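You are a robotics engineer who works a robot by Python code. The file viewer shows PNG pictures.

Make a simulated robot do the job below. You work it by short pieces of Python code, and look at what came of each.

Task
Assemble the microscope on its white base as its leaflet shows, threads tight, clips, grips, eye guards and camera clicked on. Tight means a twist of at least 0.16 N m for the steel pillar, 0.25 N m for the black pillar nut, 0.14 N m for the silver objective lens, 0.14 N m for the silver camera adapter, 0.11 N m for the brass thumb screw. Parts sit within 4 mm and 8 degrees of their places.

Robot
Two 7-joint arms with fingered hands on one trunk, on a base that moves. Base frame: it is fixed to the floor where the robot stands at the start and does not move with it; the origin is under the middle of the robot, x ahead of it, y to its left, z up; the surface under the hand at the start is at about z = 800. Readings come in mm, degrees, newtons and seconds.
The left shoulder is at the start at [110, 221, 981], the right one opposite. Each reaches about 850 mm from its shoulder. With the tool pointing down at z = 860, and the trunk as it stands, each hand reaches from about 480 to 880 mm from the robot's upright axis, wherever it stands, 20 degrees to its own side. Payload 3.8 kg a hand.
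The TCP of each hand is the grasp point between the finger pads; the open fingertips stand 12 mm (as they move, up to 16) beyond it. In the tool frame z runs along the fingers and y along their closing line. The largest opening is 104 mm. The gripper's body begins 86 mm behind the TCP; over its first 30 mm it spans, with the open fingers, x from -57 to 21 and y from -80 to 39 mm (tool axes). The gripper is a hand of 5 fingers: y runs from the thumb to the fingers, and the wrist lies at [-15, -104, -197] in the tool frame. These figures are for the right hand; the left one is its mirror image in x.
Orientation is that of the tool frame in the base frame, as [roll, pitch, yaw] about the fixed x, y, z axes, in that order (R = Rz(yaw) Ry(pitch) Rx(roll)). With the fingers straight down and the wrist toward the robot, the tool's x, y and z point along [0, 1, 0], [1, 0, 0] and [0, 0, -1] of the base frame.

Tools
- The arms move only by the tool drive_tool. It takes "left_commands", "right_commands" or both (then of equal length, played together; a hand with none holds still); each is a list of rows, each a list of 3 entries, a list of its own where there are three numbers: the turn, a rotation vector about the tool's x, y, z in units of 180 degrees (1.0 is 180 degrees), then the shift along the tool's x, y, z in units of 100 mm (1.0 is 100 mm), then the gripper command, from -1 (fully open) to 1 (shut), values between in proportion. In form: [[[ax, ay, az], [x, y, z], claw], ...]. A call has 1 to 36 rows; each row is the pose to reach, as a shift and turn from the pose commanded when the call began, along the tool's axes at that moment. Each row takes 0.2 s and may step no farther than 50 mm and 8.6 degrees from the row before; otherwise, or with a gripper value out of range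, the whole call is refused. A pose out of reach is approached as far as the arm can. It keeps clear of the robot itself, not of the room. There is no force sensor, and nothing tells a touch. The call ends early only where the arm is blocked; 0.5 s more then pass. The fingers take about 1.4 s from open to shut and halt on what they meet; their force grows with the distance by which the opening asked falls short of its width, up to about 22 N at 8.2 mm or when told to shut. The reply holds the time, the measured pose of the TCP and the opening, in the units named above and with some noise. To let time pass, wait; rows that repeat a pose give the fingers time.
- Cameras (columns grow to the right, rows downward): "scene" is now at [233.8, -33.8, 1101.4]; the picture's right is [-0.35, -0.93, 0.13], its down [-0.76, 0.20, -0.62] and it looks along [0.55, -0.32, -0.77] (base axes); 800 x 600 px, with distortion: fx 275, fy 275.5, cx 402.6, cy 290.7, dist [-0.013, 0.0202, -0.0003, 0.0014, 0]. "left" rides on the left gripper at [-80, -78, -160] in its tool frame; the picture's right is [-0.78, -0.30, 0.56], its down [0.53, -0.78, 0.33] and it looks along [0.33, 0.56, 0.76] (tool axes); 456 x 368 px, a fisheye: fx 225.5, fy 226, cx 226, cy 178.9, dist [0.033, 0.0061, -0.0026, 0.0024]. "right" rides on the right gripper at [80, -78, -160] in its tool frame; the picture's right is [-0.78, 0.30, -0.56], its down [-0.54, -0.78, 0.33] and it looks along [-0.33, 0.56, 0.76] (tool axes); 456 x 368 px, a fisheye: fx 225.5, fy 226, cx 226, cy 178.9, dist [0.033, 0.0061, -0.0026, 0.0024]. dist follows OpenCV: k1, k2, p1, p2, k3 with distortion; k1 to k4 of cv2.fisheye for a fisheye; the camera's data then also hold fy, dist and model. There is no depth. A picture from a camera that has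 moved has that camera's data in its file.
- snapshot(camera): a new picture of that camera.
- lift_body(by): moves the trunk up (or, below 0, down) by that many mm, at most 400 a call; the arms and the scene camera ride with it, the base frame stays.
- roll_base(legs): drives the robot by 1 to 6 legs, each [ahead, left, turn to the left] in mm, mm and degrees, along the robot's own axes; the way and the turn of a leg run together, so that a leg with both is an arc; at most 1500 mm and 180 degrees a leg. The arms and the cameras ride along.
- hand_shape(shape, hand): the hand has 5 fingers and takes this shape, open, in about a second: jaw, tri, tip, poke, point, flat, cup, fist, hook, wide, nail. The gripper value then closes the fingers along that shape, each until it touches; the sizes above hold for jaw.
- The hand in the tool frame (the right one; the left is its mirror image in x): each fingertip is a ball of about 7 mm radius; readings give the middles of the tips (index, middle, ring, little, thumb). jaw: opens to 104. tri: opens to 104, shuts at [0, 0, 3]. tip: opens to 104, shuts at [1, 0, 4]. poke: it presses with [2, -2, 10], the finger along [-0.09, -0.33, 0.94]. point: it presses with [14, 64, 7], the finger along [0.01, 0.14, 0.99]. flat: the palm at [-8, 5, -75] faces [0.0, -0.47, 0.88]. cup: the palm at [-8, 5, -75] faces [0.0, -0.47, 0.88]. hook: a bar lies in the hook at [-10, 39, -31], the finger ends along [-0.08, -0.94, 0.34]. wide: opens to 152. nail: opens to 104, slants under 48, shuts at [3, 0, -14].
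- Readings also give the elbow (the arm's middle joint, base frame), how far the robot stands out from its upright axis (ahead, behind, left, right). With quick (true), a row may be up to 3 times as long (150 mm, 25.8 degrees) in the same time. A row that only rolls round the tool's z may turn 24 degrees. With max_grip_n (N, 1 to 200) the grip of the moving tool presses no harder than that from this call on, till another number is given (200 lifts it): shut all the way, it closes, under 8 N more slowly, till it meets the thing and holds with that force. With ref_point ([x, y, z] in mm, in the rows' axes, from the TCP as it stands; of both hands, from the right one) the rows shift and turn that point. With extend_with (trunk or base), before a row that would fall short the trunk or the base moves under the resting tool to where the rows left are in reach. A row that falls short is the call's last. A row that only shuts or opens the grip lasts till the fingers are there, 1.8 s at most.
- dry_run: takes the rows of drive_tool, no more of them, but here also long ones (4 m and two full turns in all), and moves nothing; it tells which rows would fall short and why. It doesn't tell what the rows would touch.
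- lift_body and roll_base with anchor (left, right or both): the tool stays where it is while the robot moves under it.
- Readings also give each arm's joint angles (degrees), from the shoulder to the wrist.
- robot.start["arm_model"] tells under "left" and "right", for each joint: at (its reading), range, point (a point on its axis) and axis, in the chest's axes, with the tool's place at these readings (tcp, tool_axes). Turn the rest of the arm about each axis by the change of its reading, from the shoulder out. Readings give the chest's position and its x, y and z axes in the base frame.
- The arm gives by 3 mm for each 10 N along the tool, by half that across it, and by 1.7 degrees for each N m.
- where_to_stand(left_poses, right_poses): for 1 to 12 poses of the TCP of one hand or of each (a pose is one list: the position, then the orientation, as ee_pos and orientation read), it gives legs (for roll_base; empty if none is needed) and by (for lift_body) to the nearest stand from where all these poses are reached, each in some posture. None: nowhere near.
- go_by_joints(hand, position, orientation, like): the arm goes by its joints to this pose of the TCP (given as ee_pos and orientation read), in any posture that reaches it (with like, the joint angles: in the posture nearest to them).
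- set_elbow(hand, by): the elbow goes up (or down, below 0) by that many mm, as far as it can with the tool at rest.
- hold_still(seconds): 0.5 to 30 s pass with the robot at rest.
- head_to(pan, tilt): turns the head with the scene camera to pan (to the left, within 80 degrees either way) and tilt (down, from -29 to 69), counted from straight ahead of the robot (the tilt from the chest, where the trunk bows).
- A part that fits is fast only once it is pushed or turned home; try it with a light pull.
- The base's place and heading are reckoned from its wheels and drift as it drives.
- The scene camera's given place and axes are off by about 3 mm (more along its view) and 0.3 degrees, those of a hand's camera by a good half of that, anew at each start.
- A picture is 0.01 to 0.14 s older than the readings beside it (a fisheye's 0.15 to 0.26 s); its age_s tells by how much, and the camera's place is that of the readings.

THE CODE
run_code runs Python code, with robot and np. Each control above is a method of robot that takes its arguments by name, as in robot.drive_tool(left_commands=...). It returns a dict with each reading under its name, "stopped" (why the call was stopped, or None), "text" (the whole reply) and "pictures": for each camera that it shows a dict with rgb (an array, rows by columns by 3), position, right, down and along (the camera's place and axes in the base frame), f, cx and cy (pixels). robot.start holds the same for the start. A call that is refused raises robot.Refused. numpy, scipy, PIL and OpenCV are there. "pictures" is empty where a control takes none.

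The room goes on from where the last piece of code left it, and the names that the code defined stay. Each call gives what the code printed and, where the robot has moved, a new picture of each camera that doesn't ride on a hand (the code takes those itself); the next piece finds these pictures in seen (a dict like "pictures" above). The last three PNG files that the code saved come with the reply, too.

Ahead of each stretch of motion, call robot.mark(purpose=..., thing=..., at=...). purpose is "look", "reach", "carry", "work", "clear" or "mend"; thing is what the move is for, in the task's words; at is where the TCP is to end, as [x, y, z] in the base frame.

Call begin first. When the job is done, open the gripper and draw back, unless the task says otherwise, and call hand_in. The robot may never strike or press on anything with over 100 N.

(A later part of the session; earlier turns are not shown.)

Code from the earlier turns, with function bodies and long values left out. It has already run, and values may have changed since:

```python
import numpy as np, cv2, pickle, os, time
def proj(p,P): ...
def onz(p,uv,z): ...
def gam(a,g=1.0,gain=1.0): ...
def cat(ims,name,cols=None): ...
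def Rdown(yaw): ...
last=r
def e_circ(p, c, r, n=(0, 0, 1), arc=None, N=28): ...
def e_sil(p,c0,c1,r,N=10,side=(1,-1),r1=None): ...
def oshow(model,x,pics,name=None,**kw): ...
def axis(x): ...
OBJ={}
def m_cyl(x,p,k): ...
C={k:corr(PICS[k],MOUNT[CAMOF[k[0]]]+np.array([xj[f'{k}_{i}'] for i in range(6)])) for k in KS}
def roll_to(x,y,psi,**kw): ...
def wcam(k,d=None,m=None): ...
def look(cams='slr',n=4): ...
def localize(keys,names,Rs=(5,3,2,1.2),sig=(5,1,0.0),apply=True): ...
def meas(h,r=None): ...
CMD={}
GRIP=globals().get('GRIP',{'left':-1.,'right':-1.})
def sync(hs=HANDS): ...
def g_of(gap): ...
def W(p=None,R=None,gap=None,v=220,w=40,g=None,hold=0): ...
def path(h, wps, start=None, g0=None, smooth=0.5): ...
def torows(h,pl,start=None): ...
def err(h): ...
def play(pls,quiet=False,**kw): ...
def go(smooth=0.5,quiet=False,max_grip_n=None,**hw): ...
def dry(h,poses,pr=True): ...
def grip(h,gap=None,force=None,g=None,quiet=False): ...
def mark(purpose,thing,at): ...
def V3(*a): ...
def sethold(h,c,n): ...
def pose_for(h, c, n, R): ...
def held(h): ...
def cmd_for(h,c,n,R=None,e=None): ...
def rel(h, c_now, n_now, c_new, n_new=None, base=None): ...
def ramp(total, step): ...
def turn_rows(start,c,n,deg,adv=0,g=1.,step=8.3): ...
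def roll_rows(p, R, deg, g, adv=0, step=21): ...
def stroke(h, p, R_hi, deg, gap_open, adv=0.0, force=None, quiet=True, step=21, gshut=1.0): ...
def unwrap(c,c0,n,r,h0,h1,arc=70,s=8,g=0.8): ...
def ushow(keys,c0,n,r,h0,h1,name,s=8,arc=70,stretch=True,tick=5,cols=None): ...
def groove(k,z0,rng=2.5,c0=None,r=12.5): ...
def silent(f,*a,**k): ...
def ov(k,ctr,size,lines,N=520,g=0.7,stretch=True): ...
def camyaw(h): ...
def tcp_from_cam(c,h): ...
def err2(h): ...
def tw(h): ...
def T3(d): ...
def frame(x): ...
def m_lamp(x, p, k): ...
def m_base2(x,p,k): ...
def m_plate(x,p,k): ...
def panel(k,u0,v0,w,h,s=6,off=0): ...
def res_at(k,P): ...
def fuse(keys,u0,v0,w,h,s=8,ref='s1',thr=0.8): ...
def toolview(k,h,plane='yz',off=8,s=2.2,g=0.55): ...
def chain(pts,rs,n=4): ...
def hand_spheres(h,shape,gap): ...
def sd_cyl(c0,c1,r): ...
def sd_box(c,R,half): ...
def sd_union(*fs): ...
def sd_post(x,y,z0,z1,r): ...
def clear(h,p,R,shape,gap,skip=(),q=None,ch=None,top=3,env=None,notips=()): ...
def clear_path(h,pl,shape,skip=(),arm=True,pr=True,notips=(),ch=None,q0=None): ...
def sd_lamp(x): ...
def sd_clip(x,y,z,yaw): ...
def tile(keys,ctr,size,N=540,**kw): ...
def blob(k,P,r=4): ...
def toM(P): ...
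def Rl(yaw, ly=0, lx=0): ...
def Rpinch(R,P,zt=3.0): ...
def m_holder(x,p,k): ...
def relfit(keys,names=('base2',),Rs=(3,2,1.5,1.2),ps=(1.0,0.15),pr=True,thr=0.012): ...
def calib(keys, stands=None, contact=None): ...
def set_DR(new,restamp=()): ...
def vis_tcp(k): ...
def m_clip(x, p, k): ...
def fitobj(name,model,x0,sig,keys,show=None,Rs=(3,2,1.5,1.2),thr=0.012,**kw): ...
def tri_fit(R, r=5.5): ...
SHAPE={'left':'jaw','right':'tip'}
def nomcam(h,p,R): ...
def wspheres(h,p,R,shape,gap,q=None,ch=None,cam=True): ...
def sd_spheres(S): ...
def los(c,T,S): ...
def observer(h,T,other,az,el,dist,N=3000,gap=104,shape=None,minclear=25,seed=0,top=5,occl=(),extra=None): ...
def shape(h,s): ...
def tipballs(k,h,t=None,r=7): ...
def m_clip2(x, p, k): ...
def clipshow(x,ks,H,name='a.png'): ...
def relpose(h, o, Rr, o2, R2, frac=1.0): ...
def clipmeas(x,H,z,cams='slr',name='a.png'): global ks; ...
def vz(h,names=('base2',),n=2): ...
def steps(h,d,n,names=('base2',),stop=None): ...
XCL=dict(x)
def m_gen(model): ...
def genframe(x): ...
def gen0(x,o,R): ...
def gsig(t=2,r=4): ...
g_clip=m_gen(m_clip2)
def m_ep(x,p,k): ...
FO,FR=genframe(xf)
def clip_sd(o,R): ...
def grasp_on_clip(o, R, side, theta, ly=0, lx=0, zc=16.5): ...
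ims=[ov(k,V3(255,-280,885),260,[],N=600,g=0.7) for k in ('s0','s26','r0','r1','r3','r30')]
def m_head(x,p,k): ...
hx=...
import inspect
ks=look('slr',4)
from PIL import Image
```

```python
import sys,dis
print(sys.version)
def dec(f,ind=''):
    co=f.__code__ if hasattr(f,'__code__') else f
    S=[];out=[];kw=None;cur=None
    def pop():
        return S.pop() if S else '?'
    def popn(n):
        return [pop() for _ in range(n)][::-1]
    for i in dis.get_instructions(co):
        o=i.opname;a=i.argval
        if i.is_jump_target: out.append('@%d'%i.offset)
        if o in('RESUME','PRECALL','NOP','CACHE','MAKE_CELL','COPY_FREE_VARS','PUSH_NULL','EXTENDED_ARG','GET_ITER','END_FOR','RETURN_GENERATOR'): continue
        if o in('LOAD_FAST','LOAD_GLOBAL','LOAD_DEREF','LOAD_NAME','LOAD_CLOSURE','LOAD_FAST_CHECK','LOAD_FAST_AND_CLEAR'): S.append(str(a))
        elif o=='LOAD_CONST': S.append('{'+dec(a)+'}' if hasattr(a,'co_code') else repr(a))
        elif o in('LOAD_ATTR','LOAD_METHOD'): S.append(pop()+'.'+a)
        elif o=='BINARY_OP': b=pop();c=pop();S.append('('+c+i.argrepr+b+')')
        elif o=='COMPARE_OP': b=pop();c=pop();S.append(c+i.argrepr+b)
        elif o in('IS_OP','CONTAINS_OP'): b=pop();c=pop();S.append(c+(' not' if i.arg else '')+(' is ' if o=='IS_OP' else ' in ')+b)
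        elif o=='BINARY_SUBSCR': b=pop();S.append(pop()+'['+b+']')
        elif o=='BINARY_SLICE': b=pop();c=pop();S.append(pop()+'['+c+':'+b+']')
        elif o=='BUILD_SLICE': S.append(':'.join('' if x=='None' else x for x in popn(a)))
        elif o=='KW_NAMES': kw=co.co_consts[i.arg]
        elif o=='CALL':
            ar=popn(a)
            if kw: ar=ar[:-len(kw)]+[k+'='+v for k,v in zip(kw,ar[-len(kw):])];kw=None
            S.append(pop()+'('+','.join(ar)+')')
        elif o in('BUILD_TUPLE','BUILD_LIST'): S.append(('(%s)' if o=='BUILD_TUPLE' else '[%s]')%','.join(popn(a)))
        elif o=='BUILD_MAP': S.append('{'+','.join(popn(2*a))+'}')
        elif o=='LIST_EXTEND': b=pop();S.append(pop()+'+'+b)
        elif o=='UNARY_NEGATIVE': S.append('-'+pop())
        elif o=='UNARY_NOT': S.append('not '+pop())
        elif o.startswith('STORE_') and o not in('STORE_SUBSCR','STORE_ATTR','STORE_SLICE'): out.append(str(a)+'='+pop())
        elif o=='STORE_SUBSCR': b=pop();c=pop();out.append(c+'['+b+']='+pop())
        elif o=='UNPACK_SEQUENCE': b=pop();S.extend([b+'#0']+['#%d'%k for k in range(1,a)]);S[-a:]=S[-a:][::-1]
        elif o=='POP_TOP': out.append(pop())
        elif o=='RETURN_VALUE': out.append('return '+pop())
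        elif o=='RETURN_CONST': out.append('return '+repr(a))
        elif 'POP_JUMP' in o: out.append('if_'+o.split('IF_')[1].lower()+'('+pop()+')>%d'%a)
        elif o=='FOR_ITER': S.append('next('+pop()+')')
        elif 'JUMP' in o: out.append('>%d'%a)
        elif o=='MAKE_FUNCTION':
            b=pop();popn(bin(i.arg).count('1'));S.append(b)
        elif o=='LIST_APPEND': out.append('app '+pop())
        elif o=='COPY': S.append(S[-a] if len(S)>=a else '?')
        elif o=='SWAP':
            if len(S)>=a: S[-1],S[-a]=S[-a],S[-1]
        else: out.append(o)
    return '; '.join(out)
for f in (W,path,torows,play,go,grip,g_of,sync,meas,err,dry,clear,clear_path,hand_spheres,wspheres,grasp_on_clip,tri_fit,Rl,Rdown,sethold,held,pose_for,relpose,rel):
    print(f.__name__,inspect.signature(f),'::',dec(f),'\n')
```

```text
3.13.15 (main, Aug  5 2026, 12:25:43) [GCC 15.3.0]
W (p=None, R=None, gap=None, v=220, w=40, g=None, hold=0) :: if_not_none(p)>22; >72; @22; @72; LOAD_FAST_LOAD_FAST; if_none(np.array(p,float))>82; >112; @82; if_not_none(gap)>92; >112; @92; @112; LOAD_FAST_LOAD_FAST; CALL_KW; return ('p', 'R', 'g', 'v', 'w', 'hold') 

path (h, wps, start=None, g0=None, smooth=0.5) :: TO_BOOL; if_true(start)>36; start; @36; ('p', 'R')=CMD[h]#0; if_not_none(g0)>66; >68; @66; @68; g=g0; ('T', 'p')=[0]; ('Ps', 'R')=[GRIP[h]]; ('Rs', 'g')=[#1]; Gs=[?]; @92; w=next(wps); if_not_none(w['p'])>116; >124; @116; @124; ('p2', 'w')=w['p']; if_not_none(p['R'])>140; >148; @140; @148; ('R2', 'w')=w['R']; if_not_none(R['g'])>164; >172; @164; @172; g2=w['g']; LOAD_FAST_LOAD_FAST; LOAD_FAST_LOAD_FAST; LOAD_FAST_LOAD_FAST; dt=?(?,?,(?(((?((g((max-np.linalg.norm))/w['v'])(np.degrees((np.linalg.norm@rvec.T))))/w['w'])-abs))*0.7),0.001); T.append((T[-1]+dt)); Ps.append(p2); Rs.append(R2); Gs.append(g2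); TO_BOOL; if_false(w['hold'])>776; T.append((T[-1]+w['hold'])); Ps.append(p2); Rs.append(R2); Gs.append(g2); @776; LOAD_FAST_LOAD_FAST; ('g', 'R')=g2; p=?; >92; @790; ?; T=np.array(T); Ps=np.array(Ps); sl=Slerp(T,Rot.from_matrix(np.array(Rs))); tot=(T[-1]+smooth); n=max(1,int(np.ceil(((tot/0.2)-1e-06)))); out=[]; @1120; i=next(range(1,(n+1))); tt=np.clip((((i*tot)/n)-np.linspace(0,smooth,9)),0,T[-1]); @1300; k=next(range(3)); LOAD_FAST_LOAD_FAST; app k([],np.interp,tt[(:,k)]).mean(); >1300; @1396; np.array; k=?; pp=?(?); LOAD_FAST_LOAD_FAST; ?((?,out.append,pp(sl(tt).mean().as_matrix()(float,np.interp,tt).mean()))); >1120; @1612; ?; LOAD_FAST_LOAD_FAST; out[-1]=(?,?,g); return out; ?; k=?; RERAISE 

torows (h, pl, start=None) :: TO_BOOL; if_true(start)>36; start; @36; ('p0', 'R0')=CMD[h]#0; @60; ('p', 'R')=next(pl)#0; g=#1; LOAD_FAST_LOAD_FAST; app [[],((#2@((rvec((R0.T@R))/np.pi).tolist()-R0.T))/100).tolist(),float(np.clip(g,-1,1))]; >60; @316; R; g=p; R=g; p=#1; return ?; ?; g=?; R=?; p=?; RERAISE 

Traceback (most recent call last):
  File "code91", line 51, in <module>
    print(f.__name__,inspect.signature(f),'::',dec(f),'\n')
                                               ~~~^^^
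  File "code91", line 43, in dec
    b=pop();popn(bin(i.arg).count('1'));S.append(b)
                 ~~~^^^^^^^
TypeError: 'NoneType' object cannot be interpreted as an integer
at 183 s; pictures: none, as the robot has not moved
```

```python
def dec(f):
    co=f.__code__ if hasattr(f,'__code__') else f
    S=[];out=[]
    def pop(): return S.pop() if S else '?'
    def popn(n): return [pop() for _ in range(n)][::-1]
    for i in dis.get_instructions(co):
        o=i.opname;a=i.argval
        if i.is_jump_target: out.append('@%d'%i.offset)
        if o in('RESUME','NOP','CACHE','MAKE_CELL','COPY_FREE_VARS','PUSH_NULL','EXTENDED_ARG','GET_ITER','END_FOR','RETURN_GENERATOR','TO_BOOL','RERAISE'): continue
        if o in('LOAD_FAST','LOAD_GLOBAL','LOAD_DEREF','LOAD_NAME','LOAD_CLOSURE','LOAD_FAST_CHECK','LOAD_FAST_AND_CLEAR'): S.append(str(a))
        elif o=='LOAD_FAST_LOAD_FAST': S.extend(a)
        elif o=='STORE_FAST_LOAD_FAST': out.append(a[0]+'='+pop());S.append(a[1])
        elif o=='STORE_FAST_STORE_FAST': out.append(a[0]+'='+pop());out.append(a[1]+'='+pop())
        elif o=='LOAD_CONST': S.append('{'+dec(a)+'}' if hasattr(a,'co_code') else repr(a))
        elif o in('LOAD_ATTR','LOAD_METHOD'): S.append(pop()+'.'+a)
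        elif o=='BINARY_OP': b=pop();c=pop();S.append('('+c+i.argrepr+b+')')
        elif o=='COMPARE_OP': b=pop();c=pop();S.append(c+str(a)+b)
        elif o in('IS_OP','CONTAINS_OP'): b=pop();c=pop();S.append(c+(' not' if i.arg else '')+(' is ' if o=='IS_OP' else ' in ')+b)
        elif o=='BINARY_SUBSCR': b=pop();S.append(pop()+'['+b+']')
        elif o=='BINARY_SLICE': b=pop();c=pop();S.append(pop()+'['+c.replace('None','')+':'+b.replace('None','')+']')
        elif o=='BUILD_SLICE': S.append(':'.join('' if x=='None' else x for x in popn(a)))
        elif o=='CALL': ar=popn(a);S.append(pop()+'('+','.join(ar)+')')
        elif o=='CALL_KW':
            kw=eval(pop());ar=popn(a);ar=ar[:-len(kw)]+[k+'='+v for k,v in zip(kw,ar[-len(kw):])];S.append(pop()+'('+','.join(ar)+')')
        elif o=='CALL_FUNCTION_EX': ar=popn(1+(i.arg&1));S.append(pop()+'(*'+','.join(ar)+')')
        elif o in('BUILD_TUPLE','BUILD_LIST'): S.append(('(%s)' if o=='BUILD_TUPLE' else '[%s]')%','.join(popn(a)))
        elif o=='BUILD_MAP': S.append('{'+','.join(popn(2*a))+'}')
        elif o=='BUILD_CONST_KEY_MAP': k=pop();S.append('dict'+k+str(popn(a)))
        elif o in('LIST_EXTEND','DICT_MERGE','DICT_UPDATE'): b=pop();S.append(pop()+'+'+b)
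        elif o=='UNARY_NEGATIVE': S.append('-'+pop())
        elif o=='UNARY_NOT': S.append('not '+pop())
        elif o.startswith('STORE_') and o not in('STORE_SUBSCR','STORE_ATTR','STORE_SLICE'):
            v=pop()
            if v not in('?',str(a)): out.append(str(a)+'='+v)
        elif o=='STORE_SUBSCR': b=pop();c=pop();out.append(c+'['+b+']='+pop())
        elif o=='UNPACK_SEQUENCE': b=pop();S.extend(([b+'#0']+['#%d'%k for k in range(1,a)])[::-1])
        elif o=='POP_TOP':
            v=pop()
            if v!='?': out.append(v)
        elif o=='RETURN_VALUE': out.append('return '+pop())
        elif o=='RETURN_CONST': out.append('return '+repr(a))
        elif 'POP_JUMP' in o: out.append('if_'+o.split('IF_')[1].lower()+'('+pop()+')>%d'%a)
        elif o=='FOR_ITER': S.append('next('+(S[-1] if S else '')+')')
        elif 'JUMP' in o: out.append('>%d'%a)
        elif o=='MAKE_FUNCTION': pass
        elif o=='SET_FUNCTION_ATTRIBUTE': b=pop();pop();S.append(b)
        elif o=='LIST_APPEND': out.append('app '+pop())
        elif o=='COPY': S.append(S[-a] if len(S)>=a else '?')
        elif o=='SWAP':
            if len(S)>=a: S[-1],S[-a]=S[-a],S[-1]
        else: out.append(o)
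    return '; '.join(out)
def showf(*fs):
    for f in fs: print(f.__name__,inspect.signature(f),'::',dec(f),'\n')
showf(play,go,grip,g_of,sync,meas,err,dry,clear,clear_path,hand_spheres,grasp_on_clip,tri_fit,Rl,Rdown,sethold,held,pose_for,relpose)
```

```text
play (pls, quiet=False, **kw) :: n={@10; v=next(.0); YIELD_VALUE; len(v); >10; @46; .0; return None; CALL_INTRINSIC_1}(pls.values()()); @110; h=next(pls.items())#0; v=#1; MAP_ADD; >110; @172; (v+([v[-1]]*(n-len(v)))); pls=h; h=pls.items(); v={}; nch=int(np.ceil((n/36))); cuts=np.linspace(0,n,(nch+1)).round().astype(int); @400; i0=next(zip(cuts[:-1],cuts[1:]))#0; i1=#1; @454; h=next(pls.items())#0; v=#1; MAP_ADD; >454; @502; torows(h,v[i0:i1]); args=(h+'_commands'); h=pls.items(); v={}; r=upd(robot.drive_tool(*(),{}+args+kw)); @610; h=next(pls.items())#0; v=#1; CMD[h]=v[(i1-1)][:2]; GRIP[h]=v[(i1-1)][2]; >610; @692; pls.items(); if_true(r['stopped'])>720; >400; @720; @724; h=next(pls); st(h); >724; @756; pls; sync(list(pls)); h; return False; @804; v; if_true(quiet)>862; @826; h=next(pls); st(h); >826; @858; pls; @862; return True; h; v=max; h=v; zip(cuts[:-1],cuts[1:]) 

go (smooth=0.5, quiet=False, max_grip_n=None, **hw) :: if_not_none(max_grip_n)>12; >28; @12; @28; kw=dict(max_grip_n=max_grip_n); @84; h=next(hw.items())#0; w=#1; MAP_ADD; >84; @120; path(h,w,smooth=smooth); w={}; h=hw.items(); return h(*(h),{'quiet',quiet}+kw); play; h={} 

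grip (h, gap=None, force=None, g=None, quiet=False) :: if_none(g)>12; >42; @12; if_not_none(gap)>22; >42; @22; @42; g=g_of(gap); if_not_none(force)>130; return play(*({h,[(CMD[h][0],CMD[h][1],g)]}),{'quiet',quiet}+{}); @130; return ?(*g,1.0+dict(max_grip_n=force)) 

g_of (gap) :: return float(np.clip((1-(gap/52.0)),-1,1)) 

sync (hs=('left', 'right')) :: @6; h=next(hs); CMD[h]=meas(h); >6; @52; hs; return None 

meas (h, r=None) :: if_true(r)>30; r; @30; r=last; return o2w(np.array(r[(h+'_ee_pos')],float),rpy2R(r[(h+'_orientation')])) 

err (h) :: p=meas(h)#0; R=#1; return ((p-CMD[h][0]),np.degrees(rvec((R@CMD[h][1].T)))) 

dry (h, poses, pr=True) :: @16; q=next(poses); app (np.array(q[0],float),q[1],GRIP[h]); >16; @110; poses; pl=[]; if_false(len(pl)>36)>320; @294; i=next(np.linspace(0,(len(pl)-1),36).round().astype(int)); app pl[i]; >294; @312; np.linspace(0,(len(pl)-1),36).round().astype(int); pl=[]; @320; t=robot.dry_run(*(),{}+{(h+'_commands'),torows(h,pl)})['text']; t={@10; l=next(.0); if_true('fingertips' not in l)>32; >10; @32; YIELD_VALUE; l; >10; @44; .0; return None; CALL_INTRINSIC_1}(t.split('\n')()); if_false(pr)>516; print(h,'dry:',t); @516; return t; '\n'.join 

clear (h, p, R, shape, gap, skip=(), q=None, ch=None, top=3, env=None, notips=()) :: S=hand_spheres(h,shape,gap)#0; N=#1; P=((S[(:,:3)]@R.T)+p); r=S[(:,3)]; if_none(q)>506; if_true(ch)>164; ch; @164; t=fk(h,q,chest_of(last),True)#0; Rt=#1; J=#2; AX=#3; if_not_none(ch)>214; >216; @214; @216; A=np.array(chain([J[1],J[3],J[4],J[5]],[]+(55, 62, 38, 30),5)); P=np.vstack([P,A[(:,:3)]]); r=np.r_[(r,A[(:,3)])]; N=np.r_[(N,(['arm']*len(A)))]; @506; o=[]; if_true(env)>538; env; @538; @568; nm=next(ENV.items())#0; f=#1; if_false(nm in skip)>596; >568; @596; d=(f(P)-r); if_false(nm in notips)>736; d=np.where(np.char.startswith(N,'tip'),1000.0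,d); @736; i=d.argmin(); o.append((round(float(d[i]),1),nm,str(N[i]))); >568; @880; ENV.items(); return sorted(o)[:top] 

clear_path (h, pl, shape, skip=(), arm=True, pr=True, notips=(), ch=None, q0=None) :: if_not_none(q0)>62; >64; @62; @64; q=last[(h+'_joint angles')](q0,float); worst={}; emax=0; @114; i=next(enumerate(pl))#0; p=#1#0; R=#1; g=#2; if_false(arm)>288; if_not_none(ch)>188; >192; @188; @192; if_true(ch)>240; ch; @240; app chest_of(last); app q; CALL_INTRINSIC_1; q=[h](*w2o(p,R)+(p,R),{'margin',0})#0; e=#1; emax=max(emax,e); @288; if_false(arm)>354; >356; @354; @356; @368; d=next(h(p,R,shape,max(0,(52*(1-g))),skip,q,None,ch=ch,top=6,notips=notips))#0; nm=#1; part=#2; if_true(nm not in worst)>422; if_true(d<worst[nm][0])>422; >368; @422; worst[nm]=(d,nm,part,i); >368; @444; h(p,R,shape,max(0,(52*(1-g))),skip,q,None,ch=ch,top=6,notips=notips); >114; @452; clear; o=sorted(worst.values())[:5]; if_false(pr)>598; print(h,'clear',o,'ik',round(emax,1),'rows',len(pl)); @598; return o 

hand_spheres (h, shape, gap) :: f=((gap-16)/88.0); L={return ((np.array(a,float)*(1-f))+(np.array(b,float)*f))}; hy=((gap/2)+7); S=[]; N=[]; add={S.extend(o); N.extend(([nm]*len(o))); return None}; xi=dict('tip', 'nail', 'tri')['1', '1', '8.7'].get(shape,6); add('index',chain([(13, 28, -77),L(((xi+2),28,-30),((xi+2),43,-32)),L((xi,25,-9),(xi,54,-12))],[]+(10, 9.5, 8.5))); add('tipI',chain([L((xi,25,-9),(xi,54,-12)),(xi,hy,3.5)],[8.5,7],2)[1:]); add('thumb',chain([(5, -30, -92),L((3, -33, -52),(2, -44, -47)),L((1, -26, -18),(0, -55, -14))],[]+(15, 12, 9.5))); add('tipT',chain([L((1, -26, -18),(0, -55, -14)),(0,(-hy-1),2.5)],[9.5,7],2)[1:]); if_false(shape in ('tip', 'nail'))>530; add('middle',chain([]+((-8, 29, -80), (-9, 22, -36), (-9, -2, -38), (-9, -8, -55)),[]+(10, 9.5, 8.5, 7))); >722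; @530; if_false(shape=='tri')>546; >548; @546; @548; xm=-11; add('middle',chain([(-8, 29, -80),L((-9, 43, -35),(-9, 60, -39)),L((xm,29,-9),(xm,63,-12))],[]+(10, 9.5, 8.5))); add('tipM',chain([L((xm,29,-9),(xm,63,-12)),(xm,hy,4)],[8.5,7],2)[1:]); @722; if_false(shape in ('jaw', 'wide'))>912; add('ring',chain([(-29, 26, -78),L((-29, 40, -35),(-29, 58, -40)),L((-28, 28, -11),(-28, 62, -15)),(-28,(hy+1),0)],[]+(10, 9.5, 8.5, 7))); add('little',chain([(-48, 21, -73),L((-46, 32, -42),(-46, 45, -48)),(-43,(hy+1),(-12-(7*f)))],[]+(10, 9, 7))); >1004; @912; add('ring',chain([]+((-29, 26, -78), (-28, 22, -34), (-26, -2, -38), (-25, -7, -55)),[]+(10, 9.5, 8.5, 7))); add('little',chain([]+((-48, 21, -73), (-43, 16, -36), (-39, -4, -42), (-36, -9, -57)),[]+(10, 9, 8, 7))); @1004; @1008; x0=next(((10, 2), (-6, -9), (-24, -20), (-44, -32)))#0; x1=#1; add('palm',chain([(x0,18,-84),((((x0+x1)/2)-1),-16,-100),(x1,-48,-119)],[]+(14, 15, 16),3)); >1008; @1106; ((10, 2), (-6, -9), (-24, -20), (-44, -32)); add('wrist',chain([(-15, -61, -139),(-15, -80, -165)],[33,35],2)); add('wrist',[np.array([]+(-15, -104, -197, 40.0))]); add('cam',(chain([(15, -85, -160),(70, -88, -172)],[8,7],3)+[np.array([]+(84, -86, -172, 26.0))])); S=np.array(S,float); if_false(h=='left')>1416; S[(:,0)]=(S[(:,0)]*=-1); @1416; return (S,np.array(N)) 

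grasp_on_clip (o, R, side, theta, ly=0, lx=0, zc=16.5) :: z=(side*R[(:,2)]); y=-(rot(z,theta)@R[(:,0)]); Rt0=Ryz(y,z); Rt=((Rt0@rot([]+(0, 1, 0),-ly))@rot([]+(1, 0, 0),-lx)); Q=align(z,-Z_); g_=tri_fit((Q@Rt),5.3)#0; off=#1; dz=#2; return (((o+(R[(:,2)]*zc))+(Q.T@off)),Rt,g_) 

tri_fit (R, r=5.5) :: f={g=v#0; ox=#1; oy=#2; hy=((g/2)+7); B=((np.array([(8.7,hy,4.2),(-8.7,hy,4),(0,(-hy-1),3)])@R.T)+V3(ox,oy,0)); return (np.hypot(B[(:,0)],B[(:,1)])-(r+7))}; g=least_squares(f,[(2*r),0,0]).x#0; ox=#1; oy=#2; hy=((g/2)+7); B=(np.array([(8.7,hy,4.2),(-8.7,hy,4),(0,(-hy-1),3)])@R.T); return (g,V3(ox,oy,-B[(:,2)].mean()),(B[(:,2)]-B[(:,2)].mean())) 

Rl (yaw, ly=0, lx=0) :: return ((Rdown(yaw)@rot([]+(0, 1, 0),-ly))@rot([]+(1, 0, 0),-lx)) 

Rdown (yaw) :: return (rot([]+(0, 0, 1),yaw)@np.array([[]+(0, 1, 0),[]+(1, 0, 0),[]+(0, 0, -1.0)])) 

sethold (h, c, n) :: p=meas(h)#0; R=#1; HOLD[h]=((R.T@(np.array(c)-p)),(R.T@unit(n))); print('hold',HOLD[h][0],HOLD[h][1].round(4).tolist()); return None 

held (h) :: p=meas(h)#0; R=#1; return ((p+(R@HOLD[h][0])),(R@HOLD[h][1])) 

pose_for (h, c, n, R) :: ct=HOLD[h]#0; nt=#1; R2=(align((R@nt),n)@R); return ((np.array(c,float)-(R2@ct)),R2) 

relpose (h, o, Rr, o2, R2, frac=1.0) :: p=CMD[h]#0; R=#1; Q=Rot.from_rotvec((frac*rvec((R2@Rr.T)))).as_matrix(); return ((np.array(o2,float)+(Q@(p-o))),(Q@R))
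at 183 s; pictures: none, as the robot has not moved
```

```python
showf(look,wcam,relfit,localize,fitobj,oshow,m_cyl,axis,frame,m_lamp,m_ep,m_head,m_gen,genframe,gen0,gsig,g_clip,m_clip2,clipmeas,vis_tcp,vz,ov,tile,T3,observer,stroke,steps,roll_to,shape,mark)
print(hx); print(XCL); print(OBJ['lamp1'][1]); print(OBJ['ep2'][1])
```

```text
c']])).as_matrix()@x['F'][1])) 

gen0 (x, o, R) :: return dict(x,F=(np.array(o,float),R),dx=0,dy=0,dz=0,a=0,b=0,c=0) 

gsig (t=2, r=4) :: return dict(dx=t,dy=t,dz=t,a=r,b=r,c=r) 

m (x, p, k) :: o0=x['F']#0; R0=#1; R=(Rot.from_rotvec(np.radians([x['a'],x['b'],x['c']])).as_matrix()@R0); o=(o0+V3(x['dx'],x['dy'],x['dz'])); pl=dict(p,position=(R.T@(p['position']-o))); E=model(dict(x,x=0,y=0,z=0,yaw=0,tx=0,ty=0),pl,k); @320; P=next(E)#0; T=#1; app (((P@R.T)+o),(T@R.T)); >320; @396; E; return [] 

m_clip2 (x, p, k) :: o=frame(x)#0; Rr=#1; F={return (o+(Rr@V3(u,v,(w+x['pl']))))}; n=Rr[(:,2)]; w=(x['w']/2); L=x['L']; z0=x['z0']; z1=x['z1']; t0=x.get(('t'+k[0]),0.06); E=[]; if_false(t0<1)>346; @198; s=next((1, -1)); app e_line(F(9,(s*w),z0),F(L,(s*w),z1),14,t0=t0); >198; @272; (1, -1); E=([]+[e_line(F(L,-w,z1),F(L,w,z1),4,0.2,0.8)]); @346; if_false(x.get(('pin'+k[0]),0))>524; E=(E+=[e_sil(p,(o+(n*1)),(o+(n*x[('pin'+k[0])])),x['pr'],N=6),e_circ(p,o,(x['pr']*0.8),n,arc=(-30, 30),N=6)]); @524; if_false(x.get(('head'+k[0]),0))>642; E=(E+=[e_circ(p,F(0,0,x['h']),x['r'],n,N=16)]); @642; return E 

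clipmeas (x, H, z, cams='slr', name='a.png') :: ks=look(cams,n=6); relfit(ks,names=('base2',),Rs=(4, 2.5, 1.5, 1.2),pr=False); @154; k=next(ks); MAP_ADD; >154; @182; C[k]; k=ks; x=dict(x,x=H[0],y=H[1],z=z)(dict(x=0.5,y=0.5,z=3,yaw=3,tx=2,ty=2),k,{},k,Rs=(2.5, 1.5, 1.2, 1),thr=0.008); clipshow(x,ks,H,name); return x; efit; k=m_clip2 

vis_tcp (k) :: h=CAMOF[k[0]]; m=MOUNT[h]; Rc=orth(Rm(C[k])).T; Rn=(Rc@Rot.from_rotvec(np.radians(m[3:])).as_matrix().T); pn=(C[k]['position']-(Rn@m[:3])); R=(Rn@R_CT[h].T); return ((pn-(R@P_CT[h])),R) 

vz (h, names=('base2',), n=2) :: k=look(h[0],n=n)[0]; relfit([k],names=names,pr=False); p=vis_tcp(k)#0; R=#1; return (p,k) 

ov (k, ctr, size, lines, N=520, g=0.7, stretch=True) :: q=vcam(C[k],ctr,np.degrees((size/np.linalg.norm((C[k]['position']-ctr)))),N); a=q['rgb']; if_false(stretch)>332; lo=np.percentile(a,[0.3,99.7])#0; hi=#1; a=(((np.clip(((a-lo)/((hi-lo)+1e-06)),0,1)**g)*235)+10); >354; @332; a=gam(a,g); @354; im=Image.fromarray(a.astype(np.uint8)); dr=ImageDraw.Draw(im); cols=[]+((255, 0, 0), (0, 255, 0), (0, 255, 255), (255, 0, 255), (255, 255, 0), (255, 128, 0)); @526; i=next(enumerate(lines))#0; L=#1; @608; X=next(proj(q,np.asarray(L,float)))#0; Y=#1; dr.rectangle([(X-0.5),(Y-0.5),(X+0.5),(Y+0.5)],fill=cols[(i%6)]); >608; @698; proj(q,np.asarray(L,float)); >526; @706; enumerate(lines); dr.text((4, 4),k,fill=(255, 255, 0)); q['im']=im; ov.q[k]=q; return im 

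tile (keys, ctr, size, N=540, **kw) :: @16; k=next(keys); app ov(*(k,V3(*ctr),size,[]),dict('N', 'stretch', 'g')['N', 'False', '0.7']+kw); >16; @76; keys; return [] 

T3 (d) :: @56; k=next(d.items())#0; uv=#1; app (ov.q[k],uv); >56; @112; d.items(); X=tri([])#0; r=#1; return (X,r) 

observer (h, T, other, az, el, dist, N=3000, gap=104, shape=None, minclear=25, seed=0, top=5, occl=(), extra=None) :: rng=np.random.default_rng(seed); if_true(shape)>100; shape; @100; shape=SHAPE[h]; out=[]; env=dict(ENV,other=sd_spheres(other)); chn=chest_of(last); q0=np.array(last[(h+'_joint angles')]); p0=CMD[h]#0; R0=#1; T=np.array(T,float); @342; i=next(range(N)); a=np.radians(rng.uniform(*az)); e=np.radians(rng.uniform(*el)); d=rng.uniform(*dist); c=(T+(d*V3((np.cos(e)*np.cos(a)),(np.cos(e)*np.sin(a)),np.sin(e)))); if_false(los(c,T,other)<1)>794; >342; @794; if_false({@12; o=next(.0); YIELD_VALUE; ENV[o](np.linspace(c,T,40)[:-2]).min()<2; >12; @138; .0; return None; CALL_INTRINSIC_1}(occl()))>852; >342; @852; uv=V3(rng.uniform(40,416),rng.uniform(35,335)); pc=nomcam(h,np.zeros(3),np.eye(3)); if_false(np.hypot(*(uv-[226,179]))>205)>1104; >342; @1104; v=ray(pc,uv); R=((rot(unit((T-c)),rng.uniform(-60,60))@align((R0@v),(T-c)))@R0); p=(c-(R@P_CT[h])); if_false(los(c,T,wspheres(h,p,R,shape,gap,cam=False))<14)>1344; >342; @1344; cl=clear(h,p,R,shape,gap,env=env,top=1)[0]; if_false(cl[0]<minclear)>1402; >342; @1402; if_false(extra)>1742; >1744; @1742; @1744; ((((np.linalg.norm((p-p0))/150)+(np.degrees(np.linalg.norm(rvec((R@R0.T))))/40))+(d/100))+(np.degrees(e)/15))(((extra(p,R)+0),p,R,uv,np.degrees(a),np.degrees(e),d)); >342; @1854; out.append; out.sort(key={return o[0]}); res=[]; @1904; o=next(out[:150]); app chn; app q0; app 80; CALL_INTRINSIC_1; q=ik(*[h]+w2o(o[1],o[2]),{'margin',4})#0; e=#1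; if_false(e>0.5)>2008; >1904; @2008; cl=clear(h,o[1],o[2],shape,gap,env=env,q=q,top=1)[0]; if_false(cl[0]<minclear)>2078; >1904; @2078; res.append(o); print((len(res)-1),round(o[0],2),o[1].round(),'z',o[2][(:,2)].round(2),'y',o[2][(:,1)].round(2),'uv',o[3].round(),'az el d',np.round(o[4:]),cl); if_true(len(res)>=top)>2454; >1904; @2454; out[:150]; return res; @2460; any; return res 

stroke (h, p, R_hi, deg, gap_open, adv=0.0, force=None, quiet=True, step=21, gshut=1.0) :: p0=CMD[h]#0; R0=#1; go_=g_of(gap_open); back=-(np.degrees(np.arctan2((R0.T@R_hi)[(0, 1)],(R0.T@R_hi)[(0, 0)]))%360); if_false(back<-300)>222; back=(back+=360); @222; if_false(abs((GRIP[h]-go_))>0.001)>282; >284; @282; @284; rows=[]; if_false(abs(back)>0.01)>448; @356; f=next(ramp(back,(step+2))); app ((p0+((p-p0)*f)),(rot(R0[(:,2)],(back*f))@R0),go_); >356; @434; ramp(back,(step+2)); rows=(rows+=[]); @448; rows=(rows+=([(p,R_hi,gshut)]+roll_rows(p,R_hi,deg,gshut,adv,step))); if_not_none(force)>526; return play(*({h,rows}),{'quiet',quiet}+{}); @526; return ?(*?,[(p0,R0,go_)]+dict(max_grip_n=force)) 

steps (h, d, n, names=('base2',), stop=None) :: out=[]; @28; i=next(range(n)); p=CMD[h]#0; R=#1; play({h,[((p+d),R,GRIP[h])]},quiet=True); pv=vz(h,names)#0; k=#1; @194; q=next(err2(h)); app q[0]; >194; @212; err2(h); e=np.mean([],0); print('  cmd',CMD[h][0],'vis',pv,'give',(pv-CMD[h][0]),'read',e); out.append((CMD[h][0],pv,k)); if_true(stop)>390; >28; @390; if_true(stop((pv-CMD[h][0])))>446; >28; @446; range(n); return out; @452; return out 

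roll_to (x, y, psi, **kw) :: x0=last['robot x, y, heading']#0; y0=#1; p0=#2; d=(rot(Z_,-p0)@np.array([(x-x0),(y-y0),0])); dp=(psi-p0); t=np.radians(dp); if_false(abs(t)>1e-06)>494; V=(np.array([[np.sin(t),-(1-np.cos(t))],[(1-np.cos(t)),np.sin(t)]])/t); u=np.linalg.solve(V,d[:2]); >504; @494; u=d[:2]; @504; return upd(robot.roll_base(*(),{'legs',[[float(u[0]),float(u[1]),float(dp)]]}+kw)) 

shape (h, s) :: upd(robot.hand_shape(shape=s,hand=h)); SHAPE[h]=s; GRIP[h]=-1.0; return None 

mark (purpose, thing, at) :: @66; v=next(w2o(at)); app float(v); >66; @98; w2o(at); robot.mark(purpose=purpose,thing=thing,at=[]); return None 

{'x': 246, 'y': -283, 'z': 800, 'yaw': 43, 'nr': 37.5, 'nh': 38, 'br': 45, 'tu': 61, 'tv': 32.5, 'tz': 137.5, 'te': 45, 'tr': 17.5, 'ti': 11.8, 'pu': -11, 'pz': 135, 'ph': 15, 'pr': 17, 'pi': 12.5, 'tx': 0, 'ty': 0}
{'x': np.float64(678.6749849539428), 'y': np.float64(52.24103758581771), 'z': np.float64(811.5818542064234), 'yaw': np.float64(132.99312236669954), 'L': np.float64(52.23883532748253), 'w': np.float64(8.059312895742048), 'z0': np.float64(4.563524148483946), 'z1': np.float64(3.7076934633856005), 'h': 15.5, 'r': 5.3, 'tx': np.float64(-0.0855919885043109), 'ty': np.float64(-0.9381160385652485), 'pl': np.float64(10.184817042374943), 'pr': np.float64(1.758914756181133), 'tl': 0.06, 'tr': 0.55, 'ts': 0.2, 'pinl': 0, 'pinr': 0, 'headr': 1}
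{'x': np.float64(502.6940070146834), 'y': np.float64(-118.48267233069295), 'z': np.float64(812.45310041538), 'yaw': np.float64(132.05125389833222), 'el': np.float64(38.86592110188597), 'hz': np.float64(78.29635825243251), 'ha': np.float64(8.208770284297755), 'hl': np.float64(34.051716632309734), 'hr': np.float64(9.655489229944306), 'fr': np.float64(8.613932371169268), 'fh': 24, 'sr': np.float64(4.111395596110512), 'tx': 0, 'ty': 0}
{'x': np.float64(426.0770256487373), 'y': np.float64(-256.94141670717084), 'z': 800, 'hb': np.float64(19.22495492052117), 'hk': 41, 'h': np.float64(49.637140881764836), 'rk': np.float64(16.672115295790157), 'rg': np.float64(11.339310578963504), 'rt': np.float64(12.824293743686106), 'rb': np.float64(12.4334264226695)}
at 183 s; pictures: none, as the robot has not moved
```

```python
showf(look,wcam,relfit,localize,set_DR,fitobj,oshow,m_cyl,axis,frame,m_lamp,m_head,genframe,e_circ,e_sil)
print(OBJ['blue1'][1],OBJ['sleeve'][1], OBJ['holder'][1], OBJ['screw'][1])
```

```text
look (cams='slr', n=4) :: CNT[0]=(CNT[0]+=1); ks=[]; @44; c=next(cams); FORMAT_SIMPLE; FORMAT_SIMPLE; BUILD_STRING; k=CNT[0]; p=snap(CAMOF[c],k,n=n); p['dr']=dict(DR); @198; q=next(last.items())#0; v=#1; if_true(q not in ('pictures', 'text'))>224; >198; @224; MAP_ADD; >198; @232; v; v={}; q=last.items(); p['read']=q; C[k]=wcam(k); ks.append(k); >44; @324; q; return ks; c; q=cams 

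wcam (k, d=None, m=None) :: p=PICS[k]; prep(p); if_not_none(m)>96; >98; @96; @98; q=p(MOUNT[CAMOF[k[0]]],m); if_true(d)>260; d; @260; P=o2w(q['position'],np.array([q['right'],q['down'],q['along']]).T,p.get('dr'))#0; R=#1; q['position']=P; q['right']=R.T#0; q['down']=#1; q['along']=#2; return q 

relfit (keys, names=('base2',), Rs=(3, 2, 1.5, 1.2), ps=(1.0, 0.15), pr=True, thr=0.012) :: @8; k=next(keys); c0=wcam(k); @70; i=next(range(6)); FORMAT_SIMPLE; BUILD_STRING; MAP_ADD; >70; @92; 0.0; x0=i; i='m'; @132; i=next(range(6)); FORMAT_SIMPLE; BUILD_STRING; MAP_ADD; >132; @164; ps[(i//3)]; sg=i; i='m'; cf={@78; i=next(range(6)); FORMAT_SIMPLE; BUILD_STRING; app 'm'[i]; >78; @102; x; i=[]; return c0(np.array,i(range(6))); corr}; mw=m_world(names); x=efit(mw,x0,sg,{k,PICS[k]},Rs=Rs,camf=cf,verbose=False,thr=thr); C[k]=cf(x,k); q=efit.last[4][k]#0; nr=#1; w=#2; @402; e=next(mw(x,C[k],k)); app e[0]; >402; @422; mw(x,C[k],k); P=np.vstack([]); r=((proj(C[k],P)-q)*nr).sum(1); good=(w>0.3&np.abs(r)<0.6); CAL[k]=(P[good],q[good],nr[good]); if_true(pr)>642; >8; @642; print(k,np.array(list(x.values())),'n',int(good.sum()),'/',len(P),'med',round(float(np.median(np.abs(r[w>0]))),2)); >8; @958; range(6); return None; i; i=range(6); {}; keys; e={} 

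localize (keys, names, Rs=(5, 3, 2, 1.2), sig=(5, 1, 0.0), apply=True) :: @120; k=next(keys); MAP_ADD; >120; @148; PICS[k]; k=keys; x=dict(DR)(dict(dx=sig[0],dy=sig[0],dpsi=sig[1],dz=sig[2]),k,{},k,Rs=Rs,camf={return wcam(k,x)}); if_false(apply)>418; @256; k=next(x.items())#0; v=#1; MAP_ADD; >256; @294; float(v); v={}; k=x.items(); k(k); @318; k=next(keys); PICS[k]['dr']=dict(DR); C[k]=wcam(k); >318; @414; keys; @418; return x; DR.update; k=m_world(names); efit 

set_DR (new, restamp=()) :: @24; h=next(CMD); MAP_ADD; >24; @64; w2o(*CMD[h]); old=h; h=CMD; DR.update(new); @118; h=next(old); CMD[h]=o2w(*old[h]); >118; @162; old; @170; k=next(restamp); PICS[k]['dr']=dict(DR); >170; @230; restamp; return None; h; h={} 

fitobj (name, model, x0, sig, keys, show=None, Rs=(3, 2, 1.5, 1.2), thr=0.012, **kw) :: @28; k=next(keys); MAP_ADD; >28; @56; C[k]; k=keys; x=x0(sig,k,{},k,Rs=Rs,thr=thr); OBJ[name]=(model,x,sig,keys); return eshow(*(show),{}+kw); efit; k=model 

oshow (model, x, pics, name=None, **kw) :: return eshow(*(name),{'fitres',(model,x,pics,{return pics[k]},None)}+kw) 

m_cyl (x, p, k) :: n=axis(x); c=np.array([x['x'],x['y'],x['z']]); h=x['h']; r=x['r']; E=[e_circ(p,(c+(n*h)),r,n,arc='far'),e_circ(p,c,r,n,arc='near')]; ns=int(x.get('ns',4)); if_false(ns)>308; E.append(e_sil(p,(c+(n*2)),(c+(n*(h-2))),r,N=ns)); @308; return E 

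axis (x) :: return unit([np.tan(np.radians(x.get('tx',0))),np.tan(np.radians(x.get('ty',0))),1]) 

frame (x) :: n=axis(x); t=np.radians(x['yaw']); a=V3(np.cos(t),np.sin(t),0); a=unit((a-(n*(a@n)))); return (V3(x['x'],x['y'],x['z']),np.array([a,np.cross(n,a),n]).T) 

m_lamp (x, p, k) :: o=frame(x)#0; Rr=#1; a=Rr.T#0; b=#1; n=#2; el=np.radians(x['el']); d=((a*np.cos(el))-(n*np.sin(el))); hc=((o+(n*x['hz']))+(a*x['ha'])); hl=(x['hl']/2); E=[e_sil(p,(hc-(d*(hl-2))),(hc+(d*(hl-2))),x['hr'],N=8)]; if_not_none(x.get(('_s'+k),None))>392; if_false(((p['position']-hc)@d)<0)>392; >394; @392; @394; sgn=-1; E.append(e_circ(p,(hc+((sgn*d)*hl)),x['hr'],d,arc='near',N=14)); E.append(e_circ(p,(hc-((sgn*d)*hl)),x['hr'],d,arc='far',N=14)); E.append(e_sil(p,(o+(n*2)),(o+(n*(x['fh']-2))),x['fr'],N=6)); E.append(e_circ(p,o,x['fr'],n,arc='near',N=14)); if_false(x.get('stem',1))>858; E.append(e_sil(p,(o+(n*(x['fh']+2))),(o+(n*(x['fh']+26))),x['sr'],N=5)); @858; if_false(x.get('pin',0))>998; E.append(e_sil(p,(o-(n*5)),(o-(n*(x['pl']-1))),x['pr'],N=5)); @998; return E 

m_head (x, p, k) :: o=frame(x)#0; Rr=#1; F={return (o+(Rr@V3(u,v,w)))}; a=Rr.T#0; b=#1; n=#2; te=np.radians(x['te']); d=((a*np.cos(te))+(n*np.sin(te))); E=[]; on={return x.get((s+k),x.get((s+k[0]),x.get(s,1)))}; if_false(on('nose'))>420; E=(E+=[e_circ(p,F(0,0),x['nr'],n,arc='near',N=30),e_sil(p,F(0,0,2),F(0,0,x.get('nv',14)),x['nr'],N=4)]); @420; if_false(on('body'))>508; E=(E+=[e_circ(p,F(0,0,x['nh']),x['br'],n,arc=(-45, 45),N=24)]); @508; if_false(on('tubes'))>832; @538; s=next((1, -1)); c=F(x['tu'],(s*x['tv']),x['tz']); E=(E+=[e_sil(p,(c-(d*2)),(c-(d*20)),x['tr'],N=6)]); if_false(((p['position']-c)@d)>0)>784; if_false(on('bore'))>768; >770; @768; @770; E=([e_circ(p,c,x['tr'],d,arc='far',N=24)]+=([e_circ(p,c,x['ti'],d,N=16)]+[]));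 >538; @784; E=(E+=[e_circ(p,c,x['tr'],d,arc='near',N=24)]); >538; @828; E; @832; if_false(on('port'))>1040; c=F(x['pu'],0,x['pz']); if_false(on('bore'))>1028; >1030; @1028; @1030; E=([e_circ(p,c,x['pr'],n,arc='far',N=24),e_circ(p,(c-(n*x['ph'])),x['pr'],n,arc='near',N=20)]+=([e_circ(p,c,x['pi'],n,N=16)]+[])); @1040; return E 

genframe (x) :: return ((x['F'][0]+V3(x['dx'],x['dy'],x['dz'])),(Rot.from_rotvec(np.radians([x['a'],x['b'],x['c']])).as_matrix()@x['F'][1])) 

e_circ (p, c, r, n=(0, 0, 1), arc=None, N=28) :: n=unit(n); c=np.asarray(c,float); v=(p['position']-c); a=(v-(n*(v@n))); d=np.linalg.norm(a); a=(a/d); b=np.cross(n,a); lim=np.degrees(np.arccos(min(0.95,(r/max(d,1e-06))))); if_not_none(arc)>398; t=np.linspace(0,360,N,endpoint=False); >626; @398; if_false(arc=='near')>478; t=np.linspace((-lim+8),(lim-8),(N//2)); >626; @478; if_false(arc=='far')>562; t=np.linspace((lim+8),((360-lim)-8),(N//2)); >626; @562; t=np.linspace(arc[0],arc[1],(N//2)); @626; t=np.radians(t)[(:,None)]; return ((c+(r*((np.cos(t)*a)+(np.sin(t)*b)))),((-np.sin(t)*a)+(np.cos(t)*b))) 

e_sil (p, c0, c1, r, N=10, side=(1, -1), r1=None) :: c0=np.asarray(c0,float); c1=np.asarray(c1,float); n=unit((c1-c0)); v=(p['position']-c0); a=(v-(n*(v@n))); d=np.linalg.norm(a); a=(a/=d); b=np.cross(n,a); if_not_none(r1)>286; >288; @286; @288; cs=min(0.98,(r/d)); sn=np.sqrt((1-(cs*cs))); @414; s=next(side); app np.linspace((c0+(r*((cs*a)+((s*sn)*b)))),(c1+(r1*((cs*a)+((s*sn)*b)))),N); >414; @530; side; P=np.vstack([]); return (P,np.tile(n,(len(P),1))); r 

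{'x': 552.1466788375362, 'y': -45.90966329656151, 'z': 797.4619245221717, 'h': 18.06127760578568, 'r': 20.753439296033743} {'x': 1018.8227207572779, 'y': 197.93865522653576, 'z': 798.5865518626385, 'h': 119.21883286095323, 'r': 17.099463822763628, 'ns': 14.0} {'x': np.float64(512.9512064479932), 'y': np.float64(-168.39106989403825), 'z': np.float64(811.4104183727558), 'yaw': np.float64(132.73259580215264), 'L': np.float64(129.05329212037537), 'W': np.float64(92.19286121801942), 'h': np.float64(12.425776310523126)} {'x': np.float64(567.2374874535062), 'y': np.float64(-183.4019919952694), 'z': np.float64(818.833236237864), 'h': np.float64(8.82090994548617), 'r': np.float64(9.39381672227759), 'ns': 0}
at 183 s; pictures: none, as the robot has not moved
```

```python
HC=V3(246,-283,880)
vis=[]
for k in C:
    p=C[k]; v=HC-p['position']; d=np.linalg.norm(v); ang=np.degrees(np.arccos(v@p['along']/d))
    uv=proj(p,HC[None])[0]; H_,W_=p['rgb'].shape[:2]
    if ang<62 and 30<uv[0]<W_-30 and 30<uv[1]<H_-30: vis.append((k,int(d),int(ang)))
print(vis)
print(FO,FR)
```

```text
[('s0', 328, 40), ('s3', 561, 51), ('s4', 563, 51), ('s5', 563, 51), ('s6', 560, 51), ('s7', 560, 51), ('s8', 561, 51), ('s9', 561, 51), ('s10', 562, 51), ('r10', 748, 32), ('s11', 559, 51), ('r11', 749, 32), ('s12', 562, 51), ('r12', 736, 39), ('s20', 559, 51), ('r20', 730, 39), ('s21', 561, 51), ('r21', 711, 38), ('s22', 561, 51), ('s23', 560, 51), ('s24', 560, 51), ('s25', 560, 51), ('s26', 559, 51), ('s27', 562, 51), ('s30', 559, 51), ('r31', 435, 40), ('r32', 428, 43), ('r33', 428, 43), ('r34', 428, 43), ('s35', 561, 51), ('r35', 673, 40), ('s36', 562, 51), ('r36', 669, 41), ('s37', 562, 51), ('r37', 667, 41), ('s38', 562, 51), ('r38', 667, 42), ('s39', 562, 51), ('r39', 668, 42), ('s40', 562, 51), ('r40',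 668, 42), ('r41', 669, 41), ('r42', 669, 41), ('r43', 668, 42), ('r44', 668, 42), ('r45', 668, 42), ('r46', 668, 42), ('r47', 668, 42), ('r48', 668, 42), ('r49', 668, 42), ('r50', 668, 42), ('r51', 668, 42), ('r52', 668, 42), ('r53', 668, 42), ('r54', 668, 42), ('s55', 562, 51), ('r55', 668, 42), ('s56', 562, 51), ('r56', 667, 42)]
[ 457.57 -267.79  823.46] [[-0.62  0.78  0.07]
 [ 0.76  0.61 -0.22]
 [-0.21 -0.08 -0.97]]
at 183 s; pictures: none, as the robot has not moved
```

```python
ksh=['s0','s30','r31','r32','r10','s5']
x0=dict(hx,tz=136,pz=140,ph=13)
im=oshow(m_head,x0,{k:C[k] for k in ksh},'a.png',N=520)
cat(tile(ksh,HC,260,N=520),'b.png',cols=3)
```

```text
at 183 s; pictures: a.png, b.png
```

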